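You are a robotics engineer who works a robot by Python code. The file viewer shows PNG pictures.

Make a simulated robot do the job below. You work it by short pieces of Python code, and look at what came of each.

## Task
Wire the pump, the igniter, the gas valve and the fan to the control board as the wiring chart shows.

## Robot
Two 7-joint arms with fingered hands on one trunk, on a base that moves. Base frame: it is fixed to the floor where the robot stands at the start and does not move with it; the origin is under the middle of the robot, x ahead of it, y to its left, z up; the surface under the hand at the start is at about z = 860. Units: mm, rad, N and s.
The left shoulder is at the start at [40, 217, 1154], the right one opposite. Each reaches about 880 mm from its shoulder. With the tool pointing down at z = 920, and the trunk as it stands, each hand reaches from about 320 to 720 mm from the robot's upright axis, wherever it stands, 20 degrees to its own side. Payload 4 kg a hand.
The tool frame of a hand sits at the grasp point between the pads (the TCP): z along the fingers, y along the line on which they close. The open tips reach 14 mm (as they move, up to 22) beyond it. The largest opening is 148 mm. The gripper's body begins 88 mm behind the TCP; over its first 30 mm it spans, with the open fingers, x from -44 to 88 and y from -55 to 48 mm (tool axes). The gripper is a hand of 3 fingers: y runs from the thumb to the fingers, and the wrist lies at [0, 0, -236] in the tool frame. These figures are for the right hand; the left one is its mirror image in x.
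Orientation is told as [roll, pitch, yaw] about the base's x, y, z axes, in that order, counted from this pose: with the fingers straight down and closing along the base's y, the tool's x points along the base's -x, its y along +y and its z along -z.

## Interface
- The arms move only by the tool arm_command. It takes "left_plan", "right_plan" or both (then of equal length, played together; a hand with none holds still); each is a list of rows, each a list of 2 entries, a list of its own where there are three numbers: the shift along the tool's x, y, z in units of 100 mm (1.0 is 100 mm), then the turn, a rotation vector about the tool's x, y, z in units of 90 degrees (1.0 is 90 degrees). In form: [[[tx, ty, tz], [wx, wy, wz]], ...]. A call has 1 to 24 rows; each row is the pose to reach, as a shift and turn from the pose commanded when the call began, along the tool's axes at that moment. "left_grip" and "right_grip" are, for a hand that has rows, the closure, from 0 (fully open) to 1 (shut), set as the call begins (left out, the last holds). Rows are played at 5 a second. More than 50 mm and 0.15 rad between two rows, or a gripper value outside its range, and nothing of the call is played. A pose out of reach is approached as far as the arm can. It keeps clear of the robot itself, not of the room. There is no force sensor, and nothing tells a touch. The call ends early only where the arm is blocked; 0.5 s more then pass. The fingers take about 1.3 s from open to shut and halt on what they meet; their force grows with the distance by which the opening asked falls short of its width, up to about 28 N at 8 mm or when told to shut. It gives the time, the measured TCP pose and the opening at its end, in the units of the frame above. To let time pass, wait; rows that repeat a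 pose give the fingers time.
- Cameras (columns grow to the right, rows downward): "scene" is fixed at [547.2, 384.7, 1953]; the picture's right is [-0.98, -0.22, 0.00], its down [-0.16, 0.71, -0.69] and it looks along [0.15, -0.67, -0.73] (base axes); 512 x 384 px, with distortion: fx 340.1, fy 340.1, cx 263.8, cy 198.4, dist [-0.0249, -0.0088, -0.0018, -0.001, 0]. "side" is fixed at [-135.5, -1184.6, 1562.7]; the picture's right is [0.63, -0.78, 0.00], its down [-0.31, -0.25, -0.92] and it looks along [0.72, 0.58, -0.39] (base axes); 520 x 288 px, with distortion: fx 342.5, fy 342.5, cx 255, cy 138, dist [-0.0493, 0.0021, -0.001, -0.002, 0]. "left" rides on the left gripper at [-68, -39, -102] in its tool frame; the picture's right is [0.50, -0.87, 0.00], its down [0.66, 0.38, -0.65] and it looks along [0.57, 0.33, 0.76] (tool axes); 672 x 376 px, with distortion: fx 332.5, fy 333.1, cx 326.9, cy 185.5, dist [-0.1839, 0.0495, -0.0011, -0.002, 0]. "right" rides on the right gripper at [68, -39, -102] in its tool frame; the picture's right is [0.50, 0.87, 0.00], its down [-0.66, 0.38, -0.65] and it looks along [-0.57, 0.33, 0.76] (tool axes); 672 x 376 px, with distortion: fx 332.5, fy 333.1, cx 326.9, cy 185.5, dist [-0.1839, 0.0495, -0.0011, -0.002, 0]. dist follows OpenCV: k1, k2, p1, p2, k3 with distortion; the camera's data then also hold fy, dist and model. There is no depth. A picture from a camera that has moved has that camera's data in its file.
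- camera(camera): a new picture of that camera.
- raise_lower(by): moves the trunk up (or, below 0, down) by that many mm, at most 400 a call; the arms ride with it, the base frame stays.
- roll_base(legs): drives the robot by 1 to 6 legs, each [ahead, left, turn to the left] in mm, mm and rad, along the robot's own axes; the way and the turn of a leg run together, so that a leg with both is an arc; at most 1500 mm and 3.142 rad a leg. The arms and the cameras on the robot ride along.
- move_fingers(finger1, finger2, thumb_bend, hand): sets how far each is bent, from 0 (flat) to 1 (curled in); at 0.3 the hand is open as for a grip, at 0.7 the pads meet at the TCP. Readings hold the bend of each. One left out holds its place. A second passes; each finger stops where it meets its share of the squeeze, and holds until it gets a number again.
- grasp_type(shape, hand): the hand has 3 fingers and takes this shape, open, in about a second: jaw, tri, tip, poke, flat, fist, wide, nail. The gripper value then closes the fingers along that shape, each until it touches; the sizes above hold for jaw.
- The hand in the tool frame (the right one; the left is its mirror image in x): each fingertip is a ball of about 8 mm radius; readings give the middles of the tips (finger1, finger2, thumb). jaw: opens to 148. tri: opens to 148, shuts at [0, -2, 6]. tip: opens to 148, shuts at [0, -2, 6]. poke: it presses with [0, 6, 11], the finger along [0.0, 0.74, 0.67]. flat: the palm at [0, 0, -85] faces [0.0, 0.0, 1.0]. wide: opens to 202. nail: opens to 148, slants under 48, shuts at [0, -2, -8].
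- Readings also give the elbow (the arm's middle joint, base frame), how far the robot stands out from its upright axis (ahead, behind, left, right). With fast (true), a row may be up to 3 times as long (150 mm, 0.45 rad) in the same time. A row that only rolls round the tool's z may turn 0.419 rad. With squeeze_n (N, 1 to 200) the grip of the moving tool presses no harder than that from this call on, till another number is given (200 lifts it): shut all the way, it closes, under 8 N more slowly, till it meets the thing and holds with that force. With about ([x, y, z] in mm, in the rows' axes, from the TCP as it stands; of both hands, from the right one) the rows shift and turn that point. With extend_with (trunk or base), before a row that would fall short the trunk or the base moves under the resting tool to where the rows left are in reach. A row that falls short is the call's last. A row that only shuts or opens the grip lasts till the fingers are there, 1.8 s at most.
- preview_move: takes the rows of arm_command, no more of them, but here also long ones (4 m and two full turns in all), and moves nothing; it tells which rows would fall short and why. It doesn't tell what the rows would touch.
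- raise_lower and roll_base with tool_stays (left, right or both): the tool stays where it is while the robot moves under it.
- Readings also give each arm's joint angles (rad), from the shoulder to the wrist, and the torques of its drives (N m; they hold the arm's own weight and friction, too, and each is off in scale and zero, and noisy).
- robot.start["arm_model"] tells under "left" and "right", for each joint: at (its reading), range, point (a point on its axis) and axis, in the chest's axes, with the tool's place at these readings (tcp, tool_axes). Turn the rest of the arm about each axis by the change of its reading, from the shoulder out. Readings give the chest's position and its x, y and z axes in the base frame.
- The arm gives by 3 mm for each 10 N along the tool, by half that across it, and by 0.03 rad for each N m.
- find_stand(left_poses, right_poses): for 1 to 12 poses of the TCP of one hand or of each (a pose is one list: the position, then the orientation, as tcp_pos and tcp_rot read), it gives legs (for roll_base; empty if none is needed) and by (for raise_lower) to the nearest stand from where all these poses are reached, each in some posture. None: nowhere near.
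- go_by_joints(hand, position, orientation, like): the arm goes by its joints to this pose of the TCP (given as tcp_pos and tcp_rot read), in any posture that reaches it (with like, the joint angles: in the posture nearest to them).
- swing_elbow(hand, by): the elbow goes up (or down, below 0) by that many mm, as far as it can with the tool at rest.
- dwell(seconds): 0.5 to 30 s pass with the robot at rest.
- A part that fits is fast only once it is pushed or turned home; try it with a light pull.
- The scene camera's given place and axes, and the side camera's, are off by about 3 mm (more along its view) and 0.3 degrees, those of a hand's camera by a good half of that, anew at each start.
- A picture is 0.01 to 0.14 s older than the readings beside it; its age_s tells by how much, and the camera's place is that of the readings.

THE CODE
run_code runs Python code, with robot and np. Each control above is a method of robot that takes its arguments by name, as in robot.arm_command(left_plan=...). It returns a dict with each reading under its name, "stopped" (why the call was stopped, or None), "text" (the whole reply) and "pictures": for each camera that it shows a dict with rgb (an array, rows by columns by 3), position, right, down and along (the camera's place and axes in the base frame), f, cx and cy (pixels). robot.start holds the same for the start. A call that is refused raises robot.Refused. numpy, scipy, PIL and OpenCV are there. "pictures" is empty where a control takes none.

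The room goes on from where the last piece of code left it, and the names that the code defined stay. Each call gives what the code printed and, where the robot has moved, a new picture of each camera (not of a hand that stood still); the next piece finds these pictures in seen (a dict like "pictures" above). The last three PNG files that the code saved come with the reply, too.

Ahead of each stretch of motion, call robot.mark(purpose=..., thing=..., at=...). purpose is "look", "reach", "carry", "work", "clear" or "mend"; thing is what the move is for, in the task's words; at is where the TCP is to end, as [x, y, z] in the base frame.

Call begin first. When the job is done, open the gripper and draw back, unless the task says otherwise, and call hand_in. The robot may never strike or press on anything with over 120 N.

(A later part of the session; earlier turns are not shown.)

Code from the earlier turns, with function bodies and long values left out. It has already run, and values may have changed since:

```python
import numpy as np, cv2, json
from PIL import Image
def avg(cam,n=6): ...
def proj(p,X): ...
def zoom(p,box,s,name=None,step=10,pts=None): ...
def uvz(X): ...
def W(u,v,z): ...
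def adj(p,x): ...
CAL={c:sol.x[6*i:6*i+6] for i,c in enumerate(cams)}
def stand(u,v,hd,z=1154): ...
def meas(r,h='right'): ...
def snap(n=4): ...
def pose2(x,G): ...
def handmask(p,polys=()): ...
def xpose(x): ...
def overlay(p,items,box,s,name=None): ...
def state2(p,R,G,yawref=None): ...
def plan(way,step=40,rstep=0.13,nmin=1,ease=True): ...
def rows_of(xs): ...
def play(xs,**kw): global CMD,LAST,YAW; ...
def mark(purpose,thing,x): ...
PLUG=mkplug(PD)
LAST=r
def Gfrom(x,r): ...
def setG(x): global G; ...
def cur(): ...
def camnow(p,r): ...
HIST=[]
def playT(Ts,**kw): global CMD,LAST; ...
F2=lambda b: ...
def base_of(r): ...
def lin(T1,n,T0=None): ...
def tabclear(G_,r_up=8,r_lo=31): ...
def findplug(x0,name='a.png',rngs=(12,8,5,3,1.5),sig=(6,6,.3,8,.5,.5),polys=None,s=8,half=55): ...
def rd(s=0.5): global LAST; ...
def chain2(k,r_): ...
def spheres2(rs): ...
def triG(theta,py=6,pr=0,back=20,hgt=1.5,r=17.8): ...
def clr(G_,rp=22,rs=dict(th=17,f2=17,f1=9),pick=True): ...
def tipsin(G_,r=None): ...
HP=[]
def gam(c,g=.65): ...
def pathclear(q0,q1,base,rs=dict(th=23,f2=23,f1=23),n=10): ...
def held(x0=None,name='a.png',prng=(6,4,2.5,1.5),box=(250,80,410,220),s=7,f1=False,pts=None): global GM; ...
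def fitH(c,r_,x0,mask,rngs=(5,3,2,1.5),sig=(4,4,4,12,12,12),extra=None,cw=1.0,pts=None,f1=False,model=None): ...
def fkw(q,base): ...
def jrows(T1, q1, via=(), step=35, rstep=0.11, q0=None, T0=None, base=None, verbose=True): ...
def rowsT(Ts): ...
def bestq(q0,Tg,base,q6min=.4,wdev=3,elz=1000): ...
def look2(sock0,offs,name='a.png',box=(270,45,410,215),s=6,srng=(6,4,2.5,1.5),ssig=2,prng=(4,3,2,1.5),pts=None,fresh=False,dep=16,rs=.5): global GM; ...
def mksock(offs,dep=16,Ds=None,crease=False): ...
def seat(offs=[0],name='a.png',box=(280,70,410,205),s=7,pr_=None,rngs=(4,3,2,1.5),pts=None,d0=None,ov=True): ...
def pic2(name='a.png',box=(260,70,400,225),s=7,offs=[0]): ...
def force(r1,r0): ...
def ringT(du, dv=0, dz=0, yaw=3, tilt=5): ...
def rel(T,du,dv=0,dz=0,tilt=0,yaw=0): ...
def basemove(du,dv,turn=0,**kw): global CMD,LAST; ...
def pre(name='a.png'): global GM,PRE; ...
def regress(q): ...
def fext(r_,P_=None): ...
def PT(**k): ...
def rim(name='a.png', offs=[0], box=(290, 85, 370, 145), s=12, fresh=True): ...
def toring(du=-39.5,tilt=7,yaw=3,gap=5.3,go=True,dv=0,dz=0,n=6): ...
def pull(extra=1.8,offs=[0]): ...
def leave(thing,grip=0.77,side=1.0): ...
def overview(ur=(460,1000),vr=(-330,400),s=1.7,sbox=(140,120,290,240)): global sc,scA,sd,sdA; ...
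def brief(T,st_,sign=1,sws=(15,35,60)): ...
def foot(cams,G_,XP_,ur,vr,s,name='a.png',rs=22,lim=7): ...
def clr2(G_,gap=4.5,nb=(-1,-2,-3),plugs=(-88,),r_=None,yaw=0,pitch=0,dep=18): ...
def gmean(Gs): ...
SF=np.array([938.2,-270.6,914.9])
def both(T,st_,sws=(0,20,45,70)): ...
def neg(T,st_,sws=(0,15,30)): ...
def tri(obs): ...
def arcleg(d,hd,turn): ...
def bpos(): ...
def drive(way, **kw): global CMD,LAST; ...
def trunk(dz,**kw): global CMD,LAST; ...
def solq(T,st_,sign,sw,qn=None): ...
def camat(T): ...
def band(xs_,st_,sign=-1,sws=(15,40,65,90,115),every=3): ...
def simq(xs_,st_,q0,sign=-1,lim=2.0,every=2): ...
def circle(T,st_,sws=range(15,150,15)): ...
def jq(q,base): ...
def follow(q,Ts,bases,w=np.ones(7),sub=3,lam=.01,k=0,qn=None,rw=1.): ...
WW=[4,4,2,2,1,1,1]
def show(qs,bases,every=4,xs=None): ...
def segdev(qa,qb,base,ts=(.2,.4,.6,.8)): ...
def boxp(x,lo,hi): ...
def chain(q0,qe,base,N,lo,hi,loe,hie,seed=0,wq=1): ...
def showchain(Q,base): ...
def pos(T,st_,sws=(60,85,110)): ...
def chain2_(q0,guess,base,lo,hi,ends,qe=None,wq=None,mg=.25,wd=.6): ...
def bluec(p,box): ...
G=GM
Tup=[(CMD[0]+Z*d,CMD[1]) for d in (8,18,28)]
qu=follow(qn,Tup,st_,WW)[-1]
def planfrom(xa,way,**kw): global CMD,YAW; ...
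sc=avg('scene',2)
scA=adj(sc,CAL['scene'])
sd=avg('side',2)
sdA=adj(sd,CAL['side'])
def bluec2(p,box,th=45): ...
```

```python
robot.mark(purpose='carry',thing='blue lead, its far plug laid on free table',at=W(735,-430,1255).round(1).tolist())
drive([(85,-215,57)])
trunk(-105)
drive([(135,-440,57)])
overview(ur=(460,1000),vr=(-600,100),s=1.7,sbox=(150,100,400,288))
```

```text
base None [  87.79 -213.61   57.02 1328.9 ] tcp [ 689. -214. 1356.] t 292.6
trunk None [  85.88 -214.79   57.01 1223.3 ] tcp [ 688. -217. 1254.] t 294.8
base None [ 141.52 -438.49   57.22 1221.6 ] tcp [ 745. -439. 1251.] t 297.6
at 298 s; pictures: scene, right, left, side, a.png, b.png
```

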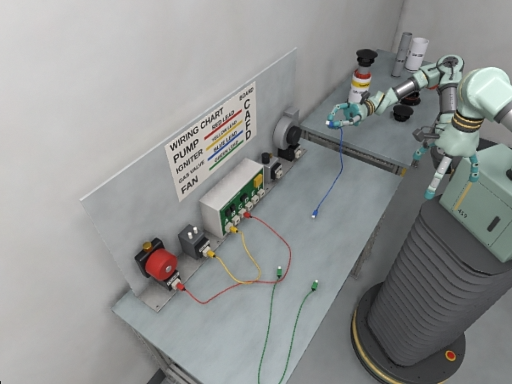

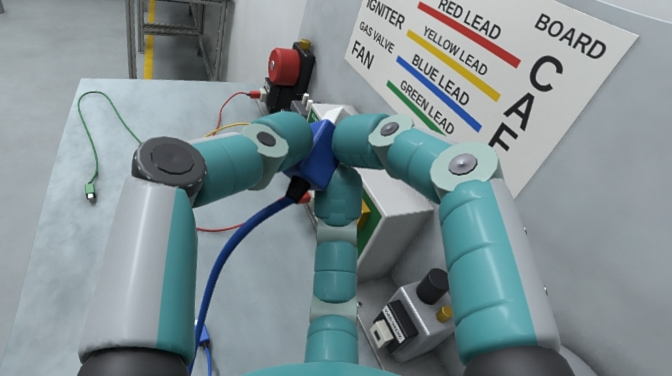

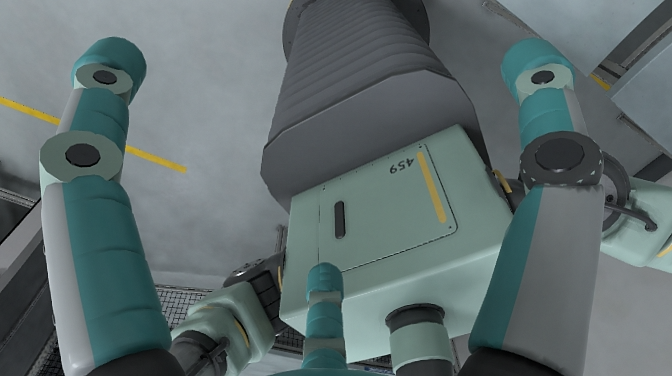

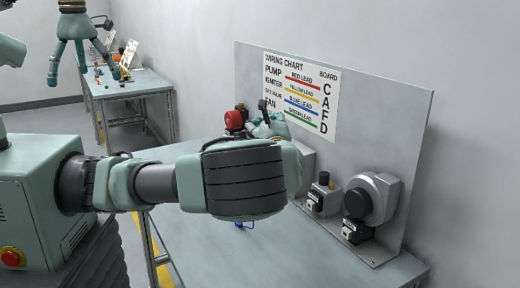

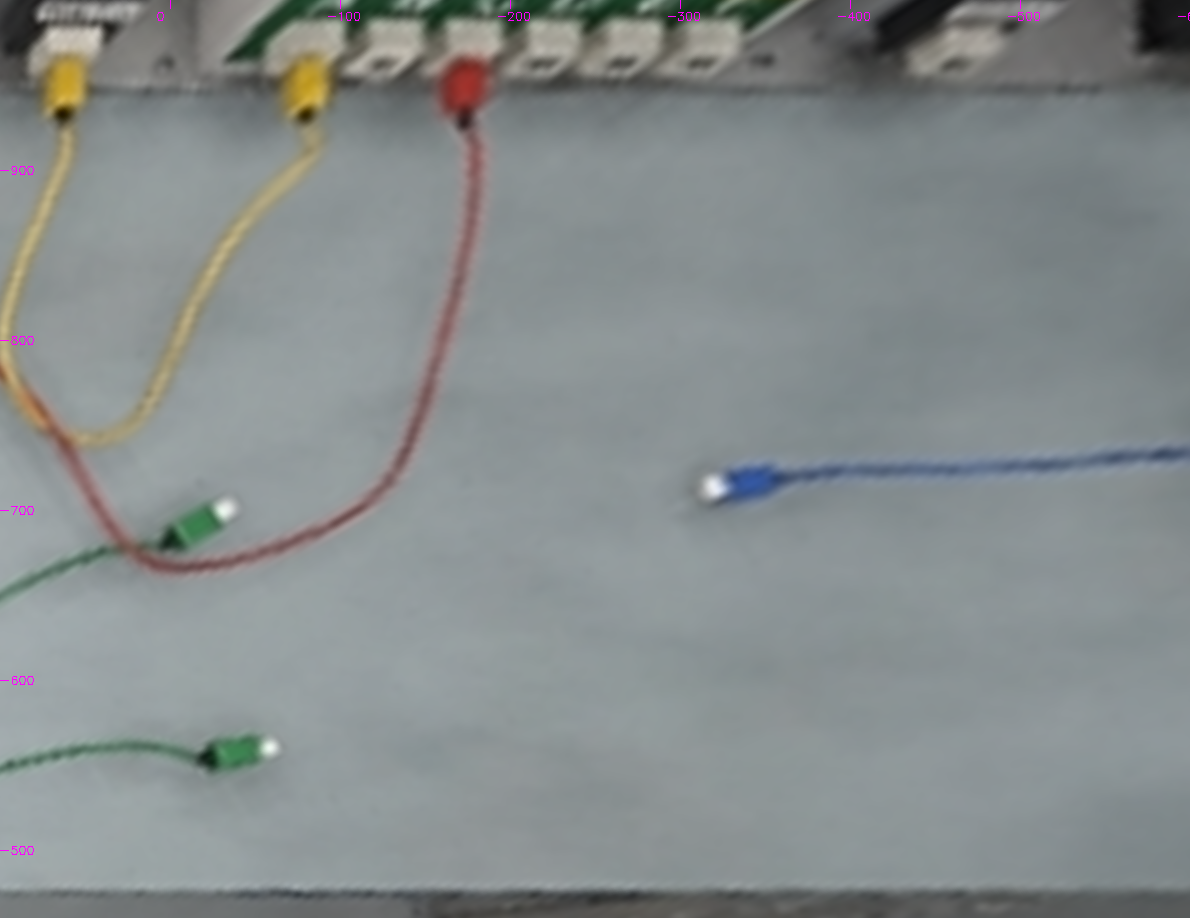

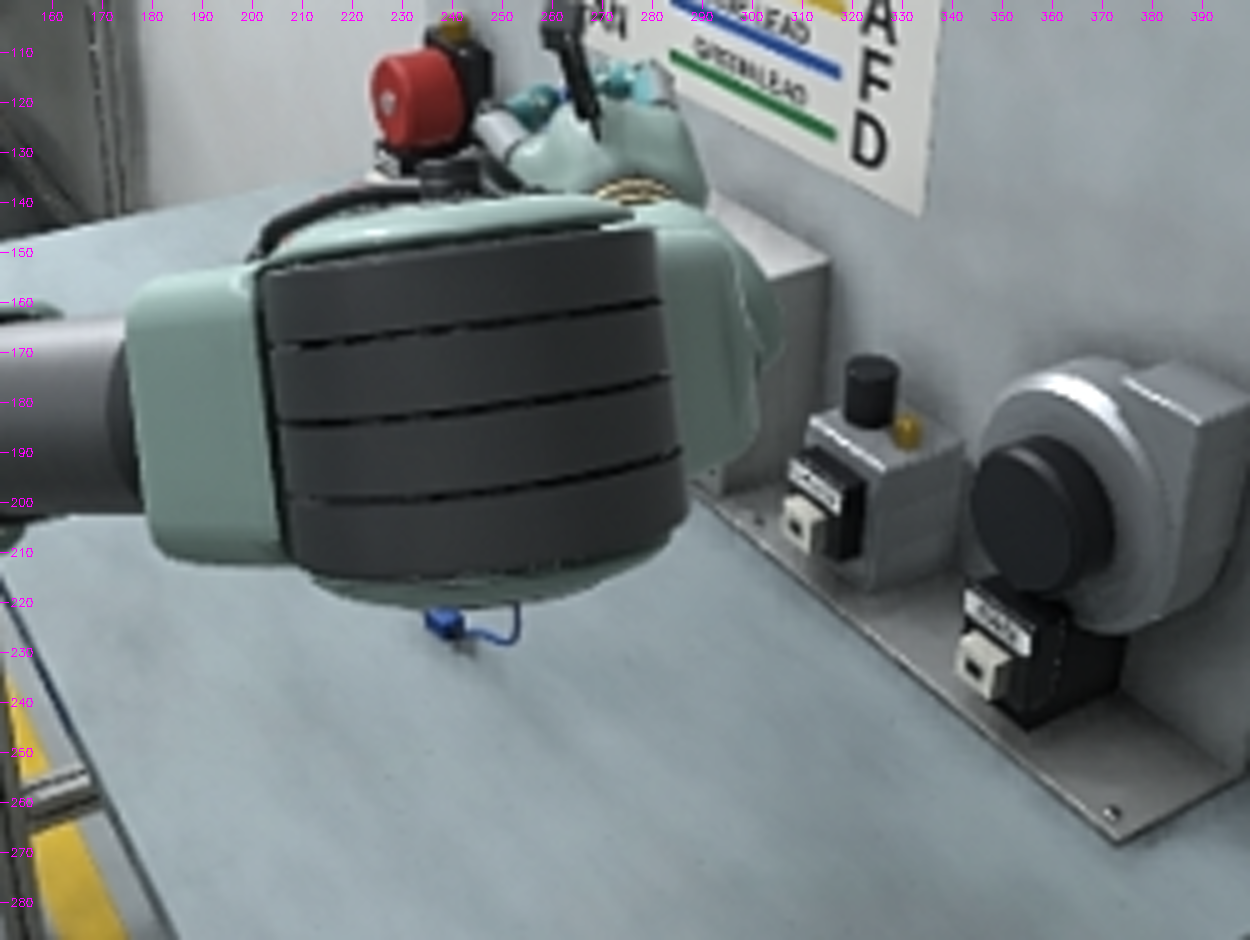

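```python
qn=np.array(LAST['right_joint angles']);sF=base_of(LAST);YAW=48;xa=cur();print(xa,qn)
pre_=np.r_[SF+[-32,0,4],0,90,-2]
for way in [[(790,-410,1160,35,55,22),(835,-345,1050,16,76,7),(872,-292,960,3,88,-1),pre_],
            [(775,-440,1150,35,52,22),(815,-380,1040,18,72,8),(865,-300,960,4,87,-1),pre_]]:
    xs_=plan(way,step=34);q2=follow(qn,[pose2(x_,G) for x_ in xs_],sF,WW);print(' descent',len(xs_));show(q2,sF,3)
    qr=follow(q2[-1],lin(ringT(-35,tilt=9),6,pose2(xs_[-1],G)),sF,WW);show(qr[-1:],sF,6)
    print(robot.preview_move(right_plan=rows_of(xs_))['text'])
lo=np.array([600,-520,950,-20,20,-25]);hi=np.array([880,-150,1400,100,110,45])
Q2,cst=chain2_(qn,[[0.4,1.1,-1.1,1.6,1.6,.9,2.1]],sF,lo,hi,[([835,-310,960,-6,80,-4],[865,-280,1000,10,94,4])],qe=np.array([.3,1.1,-1,1.6,1.6,.9,2.1]),wq=np.array([.5,1,1,0,1,2,1]))
print(cst);showchain(Q2,sF)
im=scA['rgb'].copy();wr=fkw(qn,sF)[3];cc=proj(scA,wr)[0];rr=58*scA['f']/((wr-scA['position'])@scA['along'])
z_=zoom(scA,(340,60,440,140),10);cv2.circle(z_,(int((cc[0]-340+.5)*10),int((cc[1]-60+.5)*10)),int(rr*10),(255,0,0),1);Image.fromarray(z_).save('a.png')
```

```text
[ 752.56 -421.19 1256.18   47.96   38.51   34.72] [ 0.99  2.38 -1.37  2.28  1.02  0.58  2.2 ]
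 descent 14
   [ 759. -421. 1240.   46.   41.   33.] [ 1.   2.3 -1.4  2.3  1.   0.6  2.2] elbow [ 480. -837. 1356.] wrist [ 658. -655. 1240.]
   [ 795. -407. 1147.   33.   57.   20.] [ 1.   2.2 -1.6  2.2  1.4  0.5  2.1] elbow [ 536. -821. 1320.] wrist [ 675. -631. 1170.]
   [ 827. -357. 1069.   19.   73.    9.] [ 1.   1.9 -1.7  2.2  1.9  0.7  1.7] elbow [ 609. -774. 1266.] wrist [ 677. -562. 1098.]
   [ 858. -309.  990.    7.   85.    1.] [ 1.   1.5 -1.7  2.1  2.   1.1  1.6] elbow [ 667. -697. 1198.] wrist [ 675. -485. 1017.]
   [ 900. -274.  925.    0.   90.   -2.] [ 0.9  1.3 -1.8  1.8  2.   1.3  1.8] elbow [ 688. -630. 1145.] wrist [ 700. -431.  949.]
   [ 906. -271.  919.   -0.   90.   -2.] [ 0.9  1.3 -1.8  1.7  2.   1.2  1.8] elbow [ 689. -623. 1140.] wrist [ 706. -427.  942.]
   [ 917. -274.  916.  -34.   76.    4.] [ 1.   1.  -1.7  1.7  2.3  2.   0.9] elbow [ 691. -519. 1100.] wrist [ 665. -283.  953.]
every row is in reach
right fingertips at the last pose, as now bent (base frame): [[734.0, -594.0, 917.0], [727.0, -580.0, 907.0], [731.0, -579.0, 934.0]]
 descent 15
   [ 755. -427. 1241.   46.   40.   33.] [ 1.   2.4 -1.4  2.3  1.   0.6  2.2] elbow [ 473. -839. 1358.] wrist [ 653. -661. 1240.]
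   [ 776. -440. 1145.   34.   53.   21.] [ 1.   2.3 -1.6  2.2  1.2  0.6  2.1] elbow [ 504. -835. 1333.] wrist [ 654. -662. 1172.]
   [ 805. -398. 1063.   22.   68.   11.] [ 1.   2.  -1.8  2.2  1.7  0.7  1.8] elbow [ 578. -801. 1280.] wrist [ 659. -605. 1099.]
   [ 839. -338.  997.   10.   81.    2.] [ 1.   1.7 -1.9  2.1  1.9  1.1  1.6] elbow [ 650. -728. 1218.] wrist [ 665. -522. 1030.]
   [ 887. -282.  937.    1.   89.   -2.] [ 1.   1.4 -1.9  1.9  2.   1.3  1.7] elbow [ 688. -640. 1160.] wrist [ 690. -443.  962.]
   [ 906. -271.  919.   -0.   90.   -2.] [ 1.   1.3 -1.9  1.7  2.   1.3  1.8] elbow [ 692. -617. 1146.] wrist [ 706. -427.  942.]
   [ 917. -274.  916.  -34.   76.    4.] [ 1.1  1.  -1.8  1.7  2.3  2.   1. ] elbow [ 695. -512. 1111.] wrist [ 665. -283.  953.]
every row is in reach
right fingertips at the last pose, as now bent (base frame): [[734.0, -594.0, 917.0], [727.0, -580.0, 907.0], [731.0, -579.0, 934.0]]
8.35937351116568
  -> [ 0.74  1.67 -1.43  1.92  1.83  0.58  2.19] dev 3.0 37 mid [ 819. -380. 1186.   33.   61.   23.] end [ 868. -311. 1000.   20.   82.   -5.] elbow [ 653. -723. 1232.]
at 298 s; pictures: scene, side, a.png
```

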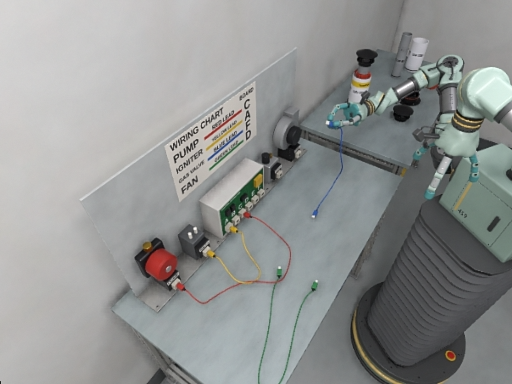

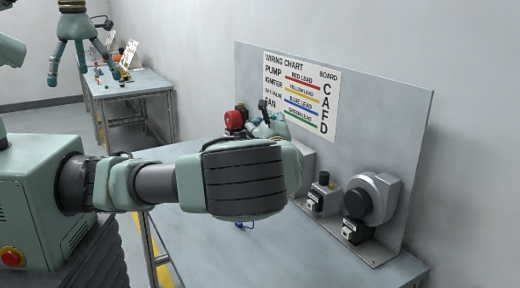

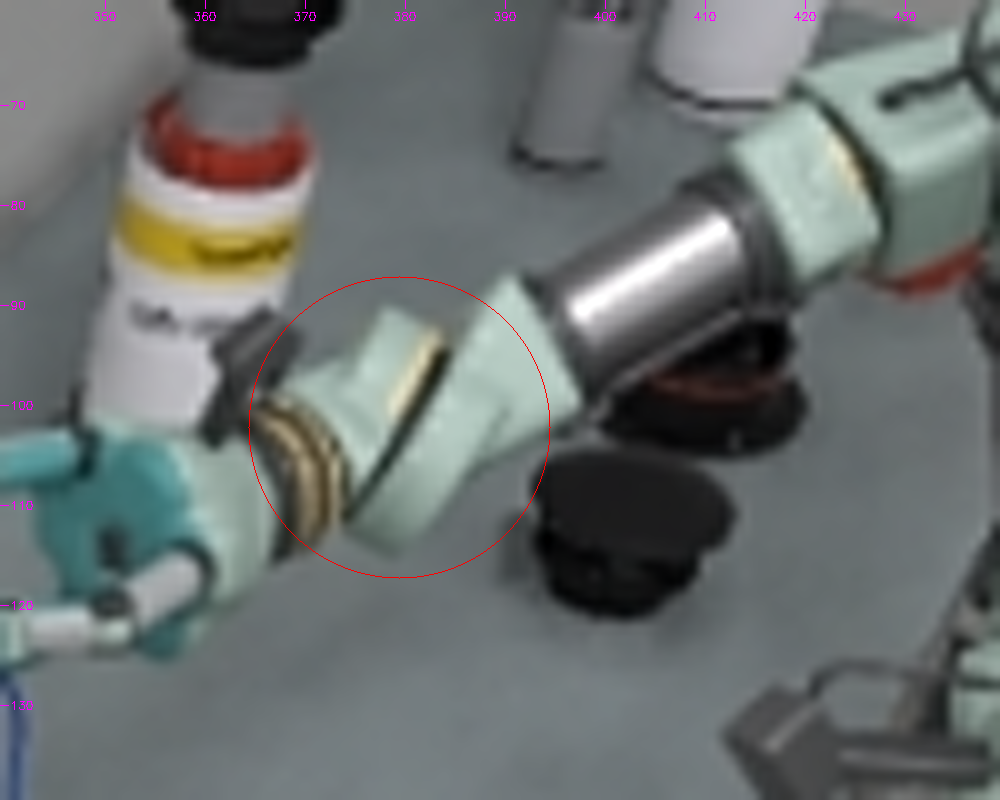

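```python
SKC=SF.copy();offs=[0,44];DEP=18
mark('carry','first plug of the blue lead to socket F',pre_)
xs_=plan([(775,-440,1150,35,52,22),(815,-380,1040,18,72,8),(865,-300,960,4,87,-1),pre_],step=30)
play(xs_)
x,xs,c=look2(SKC,offs,fresh=True,ssig=1.5,rs=.25,dep=DEP,box=(230,30,430,215),s=5,prng=(3,2,1.5),name='c.png')
overview(ur=(460,1000),vr=(-600,100),s=1.7,sbox=(150,100,400,288))
```

```text
cmd [ 906.2 -270.6  918.9    0.    90.    -2. ] meas [ 906.81 -272.85  919.45   -0.05   90.19   -2.06] 
  q [1.042, 1.288, -1.915, 1.754, 2.007, 1.292, 1.796] elbow [ 692. -619. 1150.] tips [[10.1, 5.6, 4.8], [-7.9, 10.9, 4.7], [0.1, -14.3, 5.0]] t 301.7
bend [0.69, 0.69, 0.65] tips [[10.1, 5.6, 4.8], [-7.9, 10.9, 4.7], [0.1, -14.3, 5.0]] gap 26.4 t 302.2
plug [ 907.22 -270.71  917.66    2.39   88.15   -6.08] 65 0.22 [0.27 0.49 0.26 1.02 0.72 0.41] 
 handz [ 0.81  0.01 -0.59] tips [-8.2 -3.1 16.4] [-17.4 -13.5   3.9] [-17.2  12.9   3.9] 
sock [ 937.49 -269.98  914.76   -0.16    0.08    0.7 ] 298 0.31 [0.14 0.16 0.11 0.09 0.08 0.17] 
 tip-sock [-20.29  -0.32   1.84] face-sock [-30.26  -0.73   2.9 ]
at 302 s; pictures: scene, right, side, c.png, a.png, b.png
```

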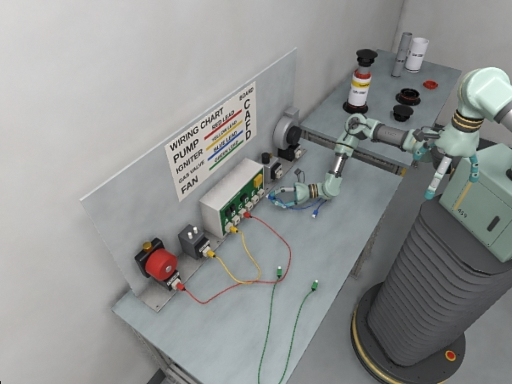

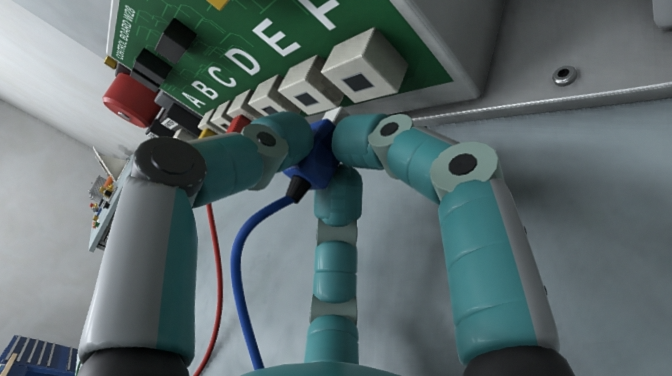

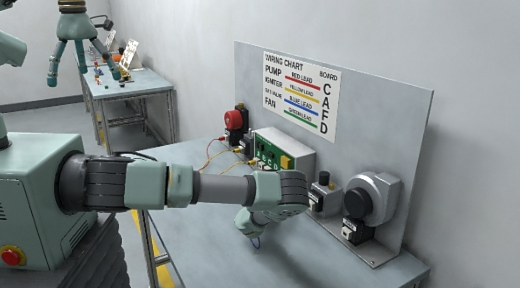

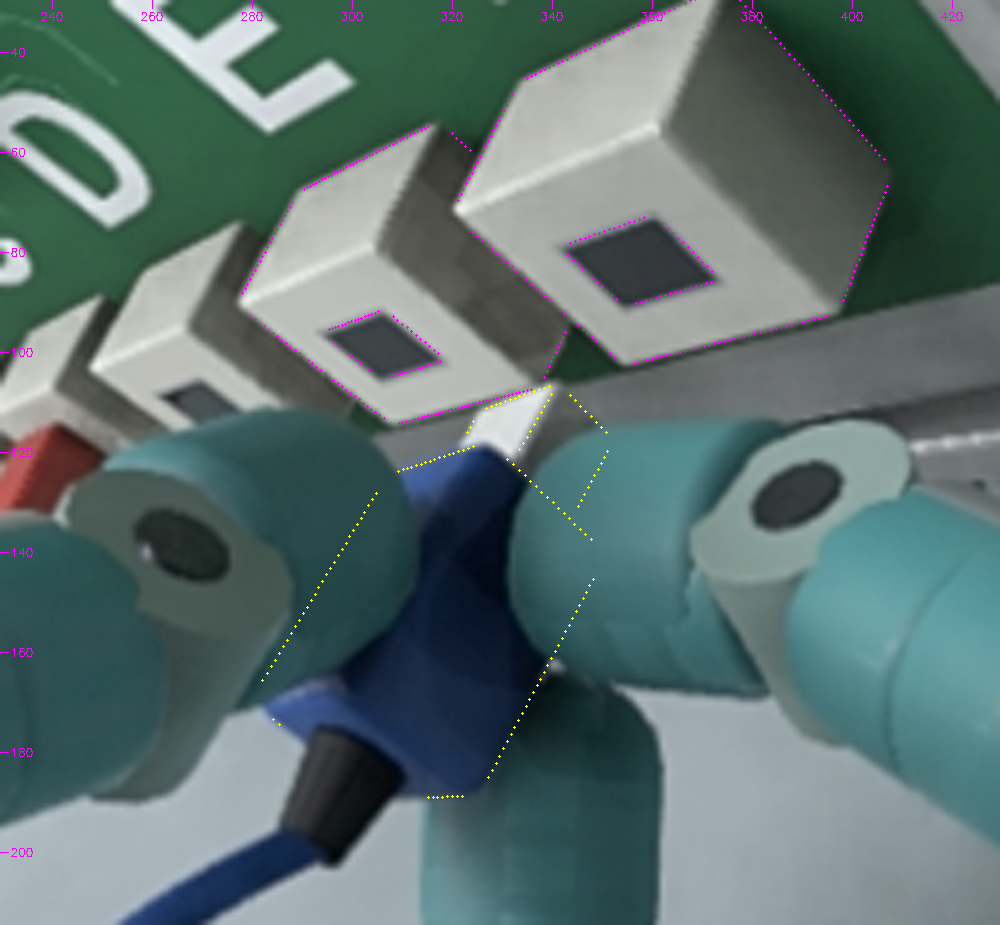

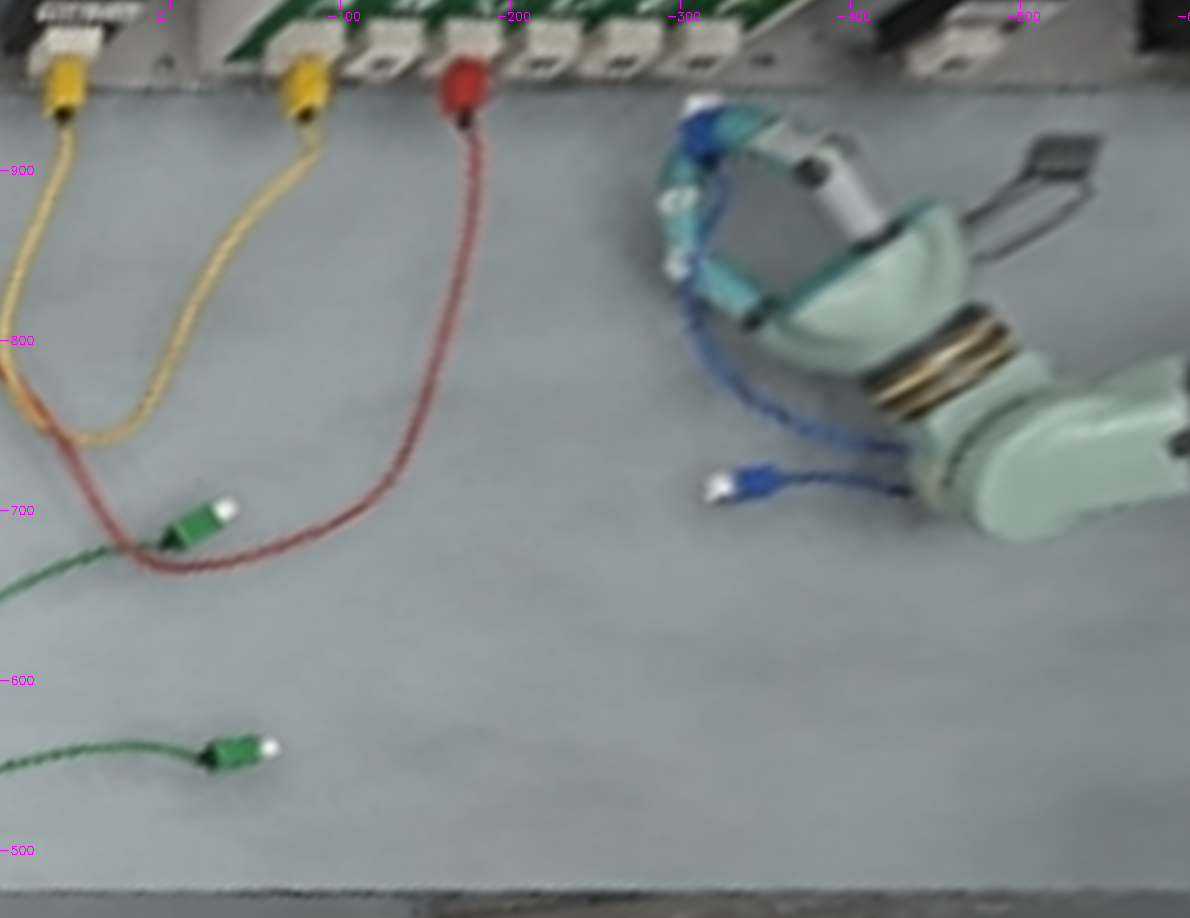

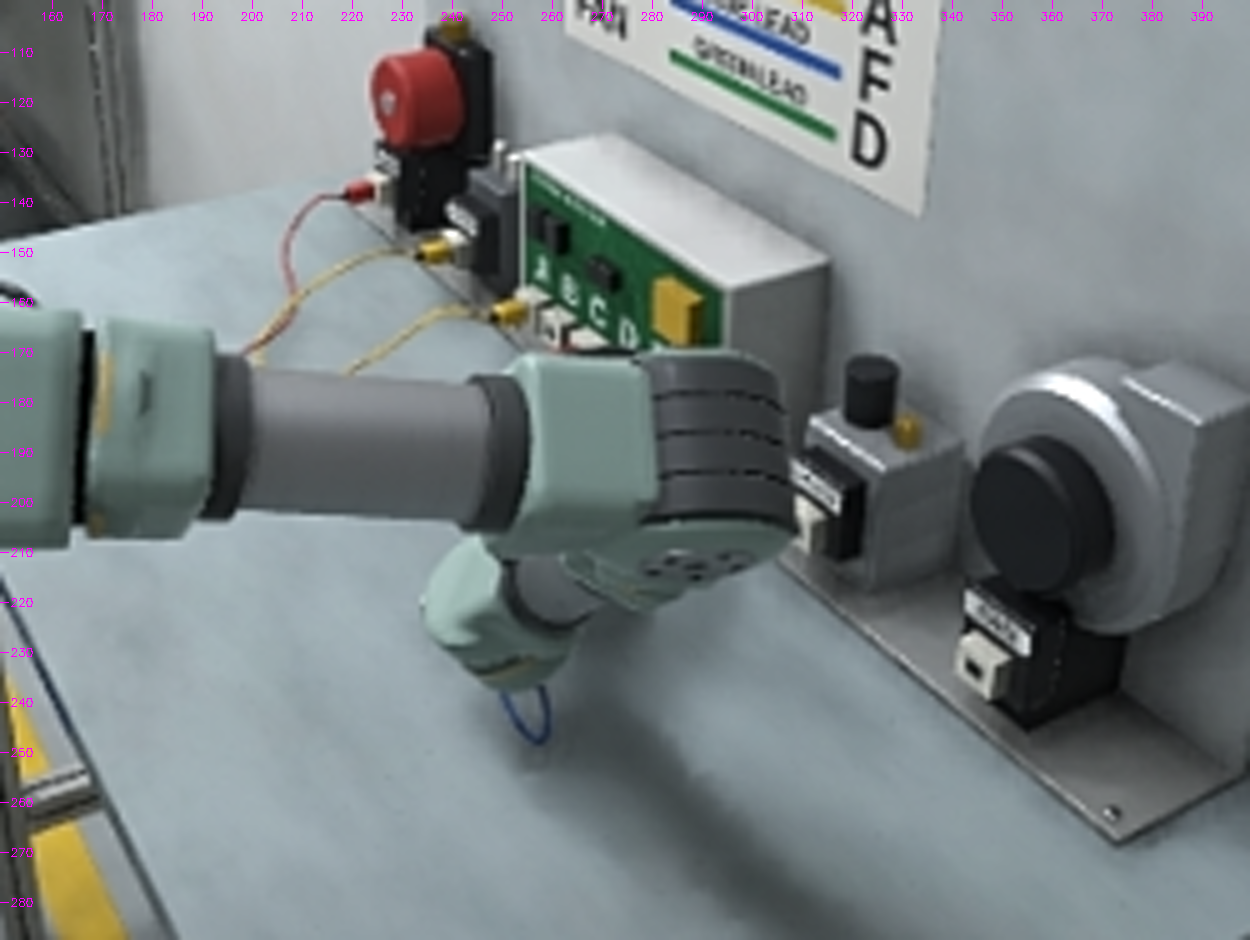

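```python
p,_=snap(6);c=camnow(p,LAST);PF=(p,LAST)
z1=zoom(gam(c,.55),(275,95,360,210),9)
wr=fkw(np.array(LAST['right_joint angles']),base_of(LAST))[3];cc=proj(sdA,wr)[0];rr=58*sdA['f']/((wr-sdA['position'])@sdA['along']);print(uvz(wr))
z_=zoom(sdA,(215,170,300,285),9);cv2.circle(z_,(int((cc[0]-215+.5)*9),int((cc[1]-170+.5)*9)),int(rr*9),(255,0,0),1)
Image.fromarray(np.hstack([z1,z_])).save('a.png')
```

```text
[ 707.08 -429.57  947.89]
at 302 s; pictures: a.png
```

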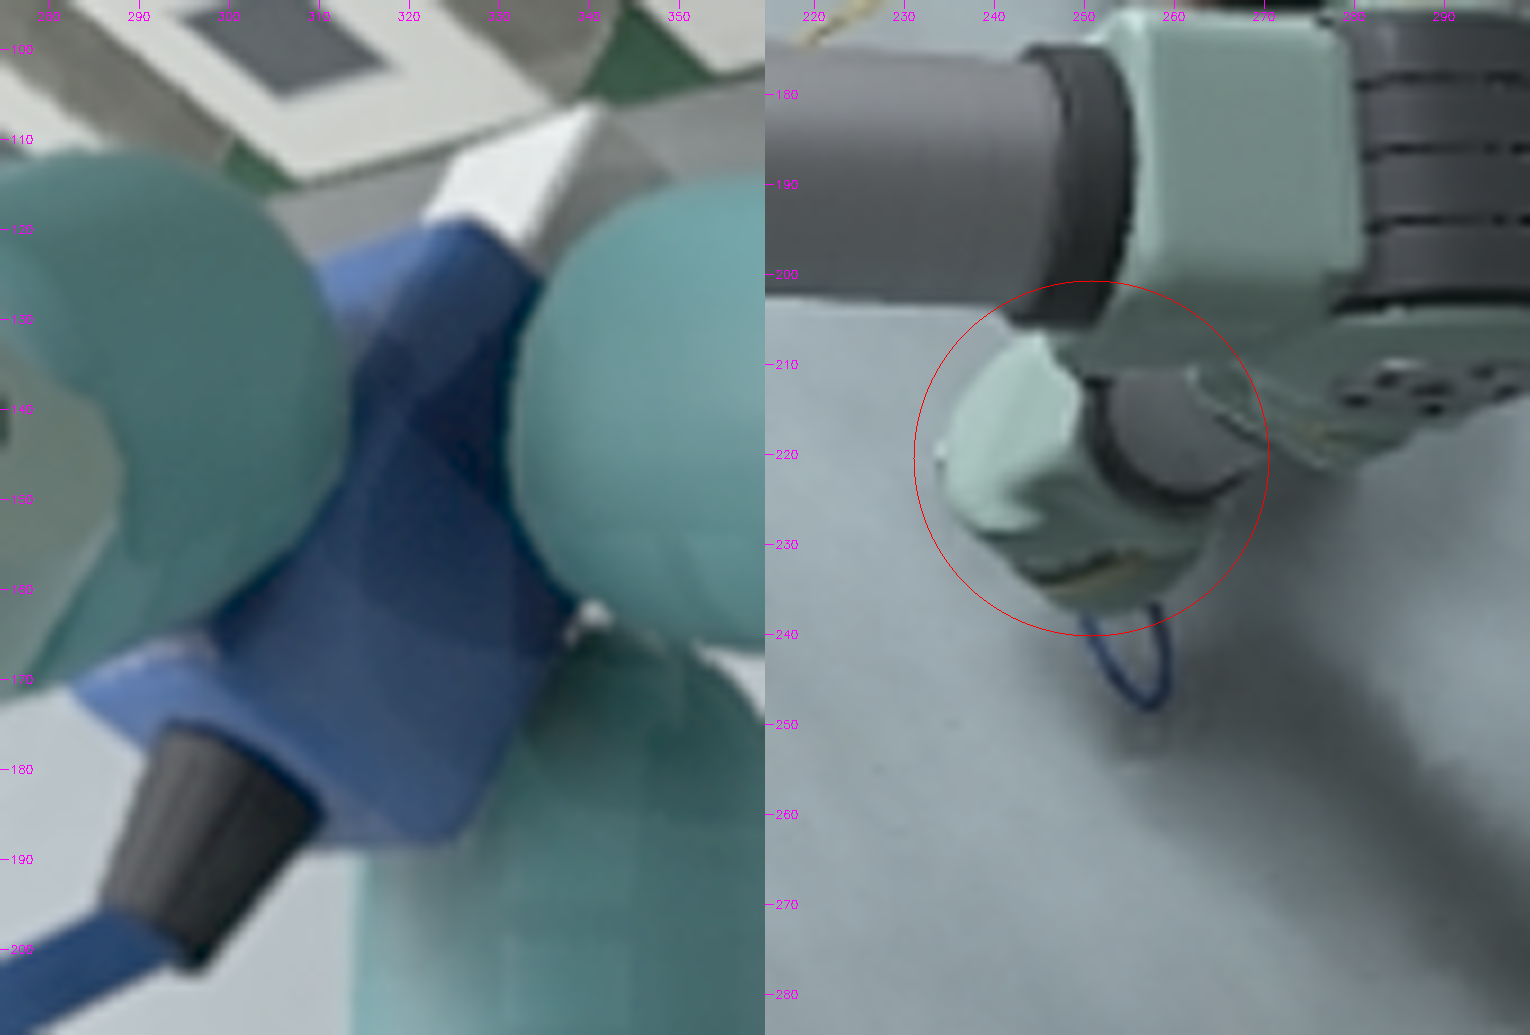

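```python
pts=PT(ttl=(341.2,105.9),tbl=(324.8,111.9),ttr=(349.5,115),rbl=(282.1,171.2),rtl=(299.5,167.3),rtr=(324.7,188.7),se=(291.6,199.7))
x1,i=fitH(c,LAST,x,handmask(p,HP),(2,1.5,1.2),sig=(3,3,3,8,8,8),f1=False,pts=pts);G1=Gfrom(x1,LAST);print(x1,i['n'],i['rms'],G1[1][:,2],*tipsin(G1))
x2,i=fitH(c,LAST,x,handmask(p,HP),(2,1.5,1.2),sig=(3,3,3,8,8,8),f1=True,pts=pts);G2=Gfrom(x2,LAST);print(x2,i['n'],i['rms'],G2[1][:,2],*tipsin(G2))
Image.fromarray(np.hstack([overlay(gam(c,.6),[(PLUG,xpose(y),(255,255,0))],(275,95,360,210),8) for y in (x1,x2)])).save('a.png')
```

```text
[ 907.11 -270.91  917.73    2.58   87.78   -5.5 ] 65 0.25 [ 0.81  0.   -0.59] [-8.1 -3.1 16.2] [-17.4 -13.4   3.5] [-17.   13.    3.7]
[ 906.97 -271.19  917.87    2.77   87.76   -5.57] 65 0.25 [ 0.81  0.   -0.59] [-8.  -3.3 15.9] [-17.3 -13.5   3.2] [-16.8  12.9   3.4]
at 302 s; pictures: a.png
```

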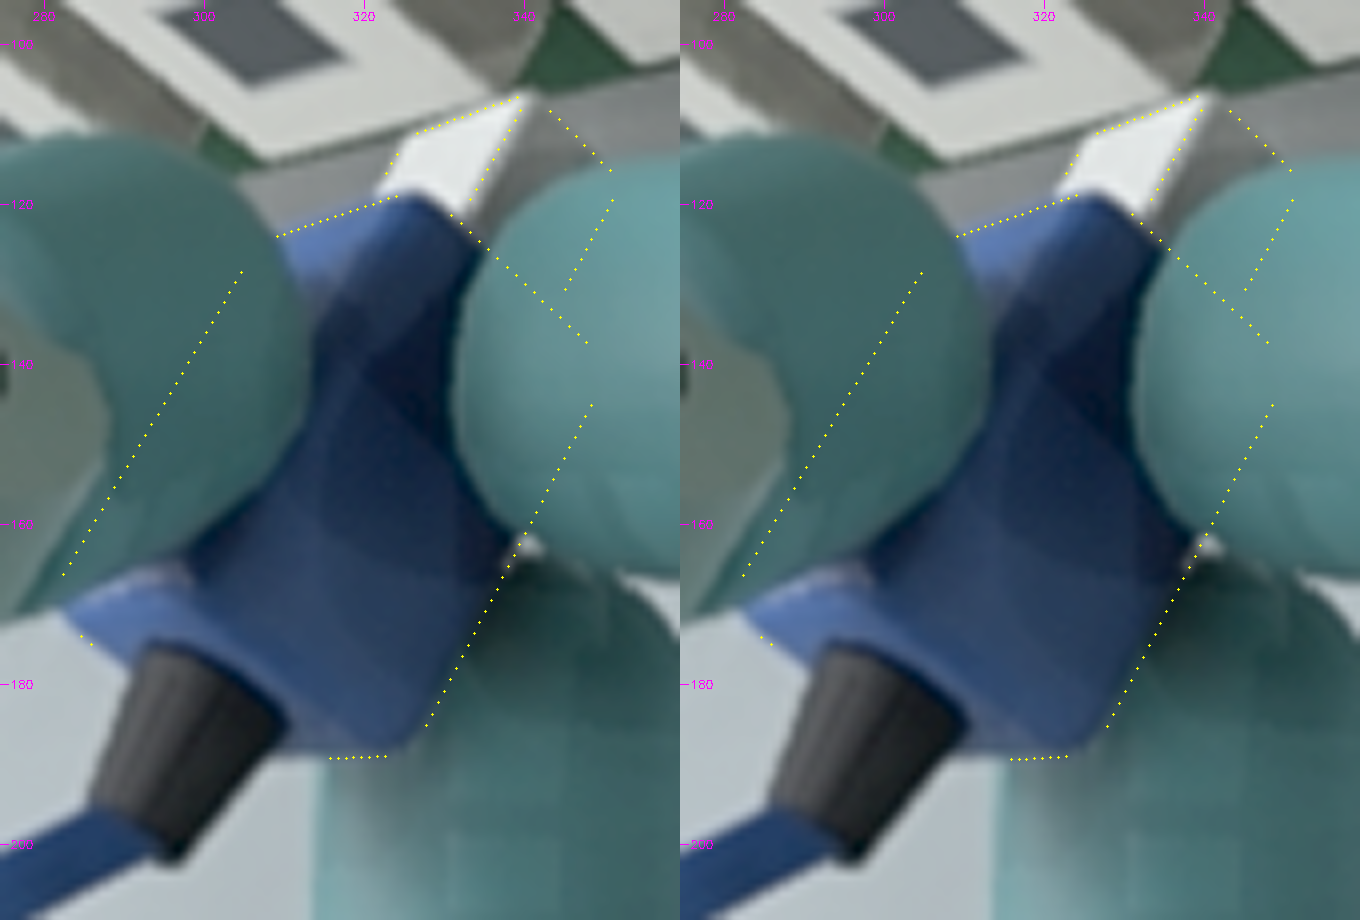

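```python
GM=G2;SKC=xs[:3].copy();x=state2(*meas(LAST),GM,0);setG(x);YAW=0
tgt=np.r_[SKC+[-14.2,0,.5],0,90,-2.8]
mark('carry','first plug of the blue lead to socket F',tgt)
play(plan([tgt],step=7))
xs=rim(offs=offs,box=(300,65,400,145),s=11)
```

```text
cmd [ 923.29 -269.98  915.26    0.     90.     -2.8 ] meas [ 924.25 -270.39  917.08   -0.03   89.6    -2.78] 
  q [1.054, 1.23, -1.953, 1.676, 1.976, 1.391, 1.803] elbow [ 697. -602. 1140.] tips [[10.1, 5.6, 4.8], [-7.9, 10.9, 4.7], [0.1, -14.3, 5.0]] t 303.3
bend [0.69, 0.69, 0.65] tips [[10.1, 5.6, 4.8], [-7.9, 10.9, 4.7], [0.1, -14.3, 5.0]] gap 26.4 t 303.8
sock [ 938.07 -268.91  915.44] 150 0.31 plug [ 923.63 -267.99  916.73   -0.11   89.56   -2.91] tip-sock [-4.41  0.9   0.78]
at 304 s; pictures: scene, right, side, a.png
```

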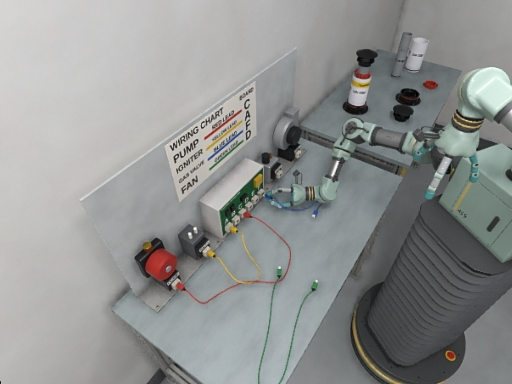

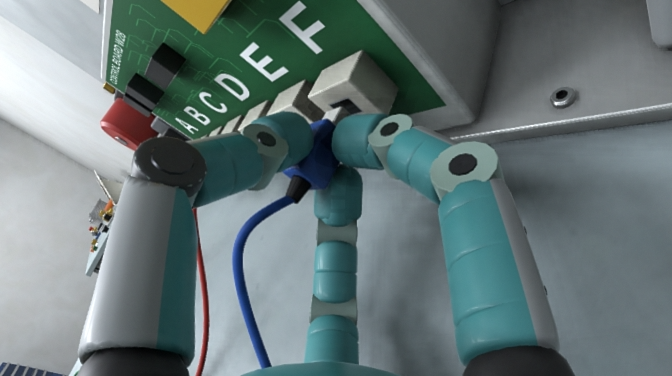

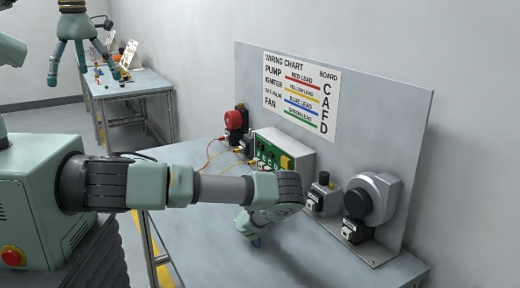

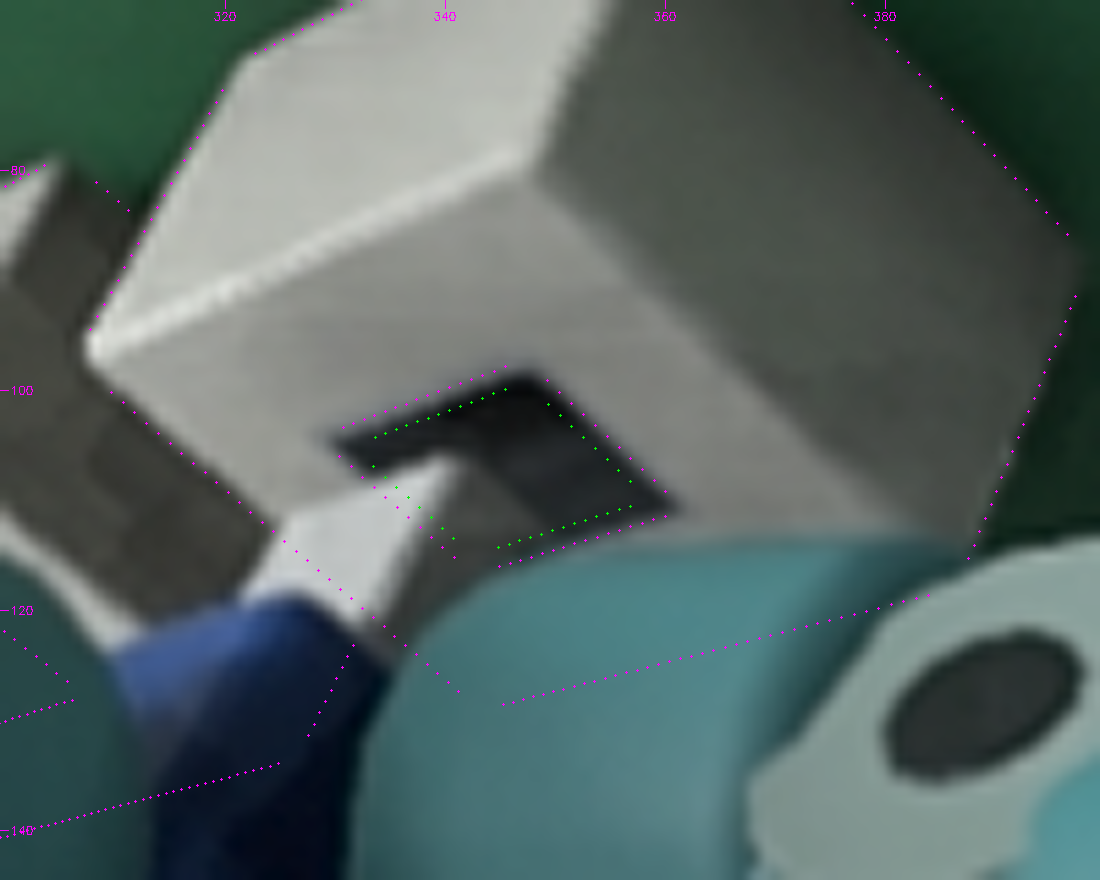

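```python
mark('work','blue plug into socket F',np.r_[SKC+[-5,0,0],0,90,-2.8])
play([cur()+[2.2,-.6,-.6,0,.2,0],cur()+[4.1,-.85,-.85,0,.3,0]])
SKC=np.array([938.0,-269.4,915.1]);xs=rim(offs=offs,box=(300,75,390,145),s=12)
```

```text
cmd [ 927.39 -270.83  914.41    0.     90.3    -2.8 ] meas [ 928.25 -271.29  916.09    0.02   90.36   -2.72] 
  q [1.047, 1.222, -1.95, 1.651, 1.967, 1.388, 1.831] elbow [ 695. -598. 1141.] tips [[10.1, 5.6, 4.8], [-7.9, 10.9, 4.7], [0.1, -14.3, 5.0]] t 304.5
bend [0.69, 0.69, 0.65] tips [[10.1, 5.6, 4.8], [-7.9, 10.9, 4.7], [0.1, -14.3, 5.0]] gap 26.4 t 305.0
sock [ 938.36 -269.85  916.02] 140 0.28 plug [ 927.72 -269.12  915.81    0.07   90.26   -2.74] tip-sock [-0.61  0.74 -0.69]
at 305 s; pictures: scene, right, side, a.png
```

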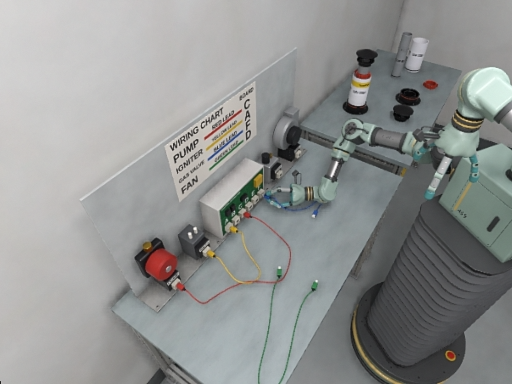

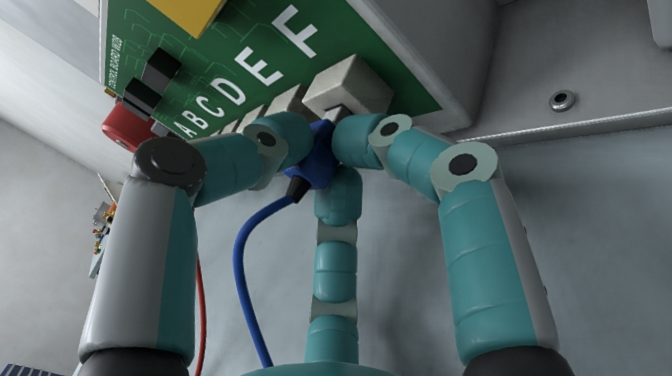

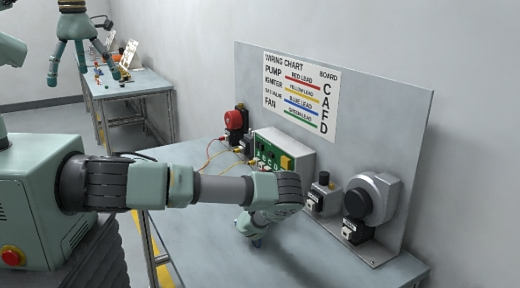

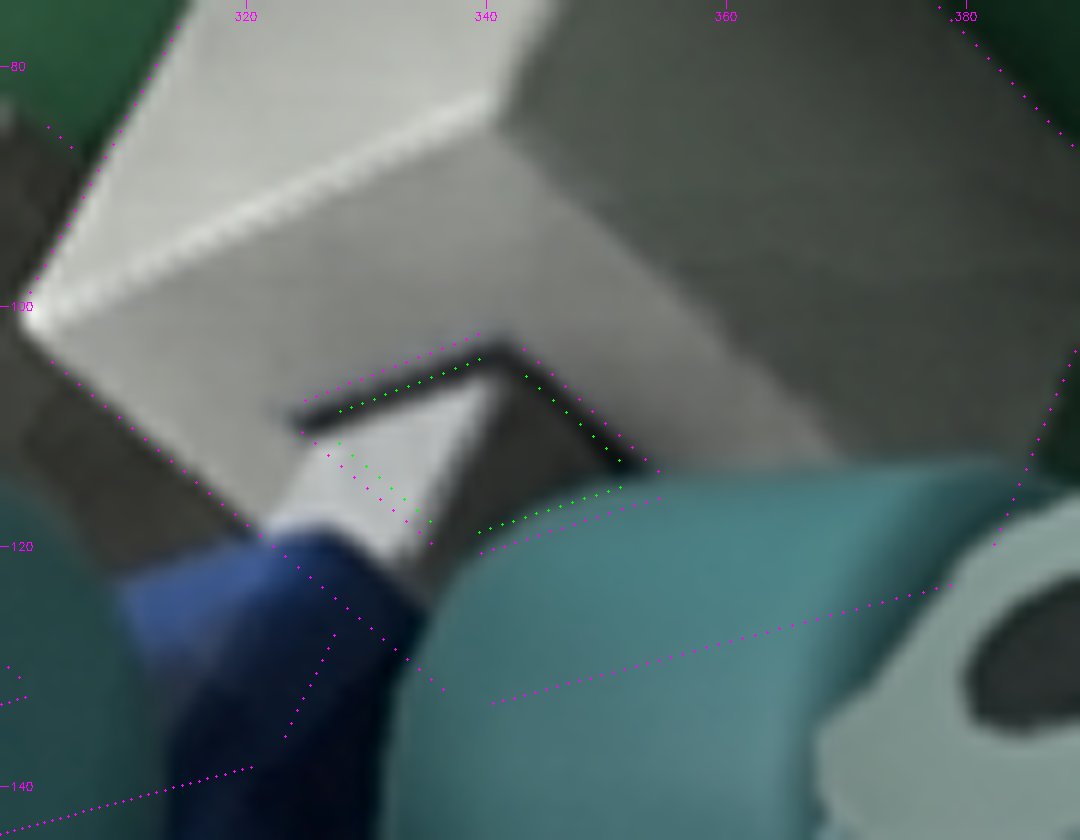

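```python
R0_=LAST;x0=cur()
play([x0+[1.5,-.1,.2,0,0,0],x0+[4,-.3,.2,0,0,0],x0+[6.8,-.6,.1,0,0,0]])
rd();print('F',force(LAST,R0_),'moved',uvz(meas(LAST)[0]-meas(R0_)[0]))
p,_=snap(5);c=camnow(p,LAST)
ims=[zoom(gam(c,.7),(275,85,370,210),7),zoom(gam(camnow(*HIST[-1][:2]),.7),(275,85,370,210),7)]
Image.fromarray(np.hstack(ims)).save('b.png')
y,xs,Gs=seat(offs=offs,d0=6,pr_=(p,LAST))
```

```text
cmd [ 934.19 -271.43  914.51    0.     90.3    -2.8 ] meas [ 932.56 -271.59  916.01    0.16   90.39   -2.68] 
  q [1.047, 1.222, -1.948, 1.632, 1.967, 1.368, 1.85] elbow [ 694. -600. 1135.] tips [[10.1, 5.6, 4.8], [-7.9, 10.9, 4.7], [0.1, -14.3, 5.0]] t 305.9
bend [0.69, 0.69, 0.65] tips [[10.1, 5.6, 4.8], [-7.9, 10.9, 4.7], [0.1, -14.3, 5.0]] gap 26.4 t 306.4
F [ 6.51  1.89 -1.51] moved [ 4.51 -0.28 -0.1 ]
sock [ 938.84 -269.21  915.85] 110 0.27 
 gap,dv,dz,yaw,roll,pitch [ 7.2  -0.08 -0.08 -0.68 91.26 -2.77] 26 0.21 sd [0.25 0.28 0.21 1.58 1.28 1.12]
 tips [-7.1 -3.3 16.3] [-16.6 -13.8   4. ] [-16.2  12.6   3.7]
at 306 s; pictures: scene, right, side, b.png, a.png
```

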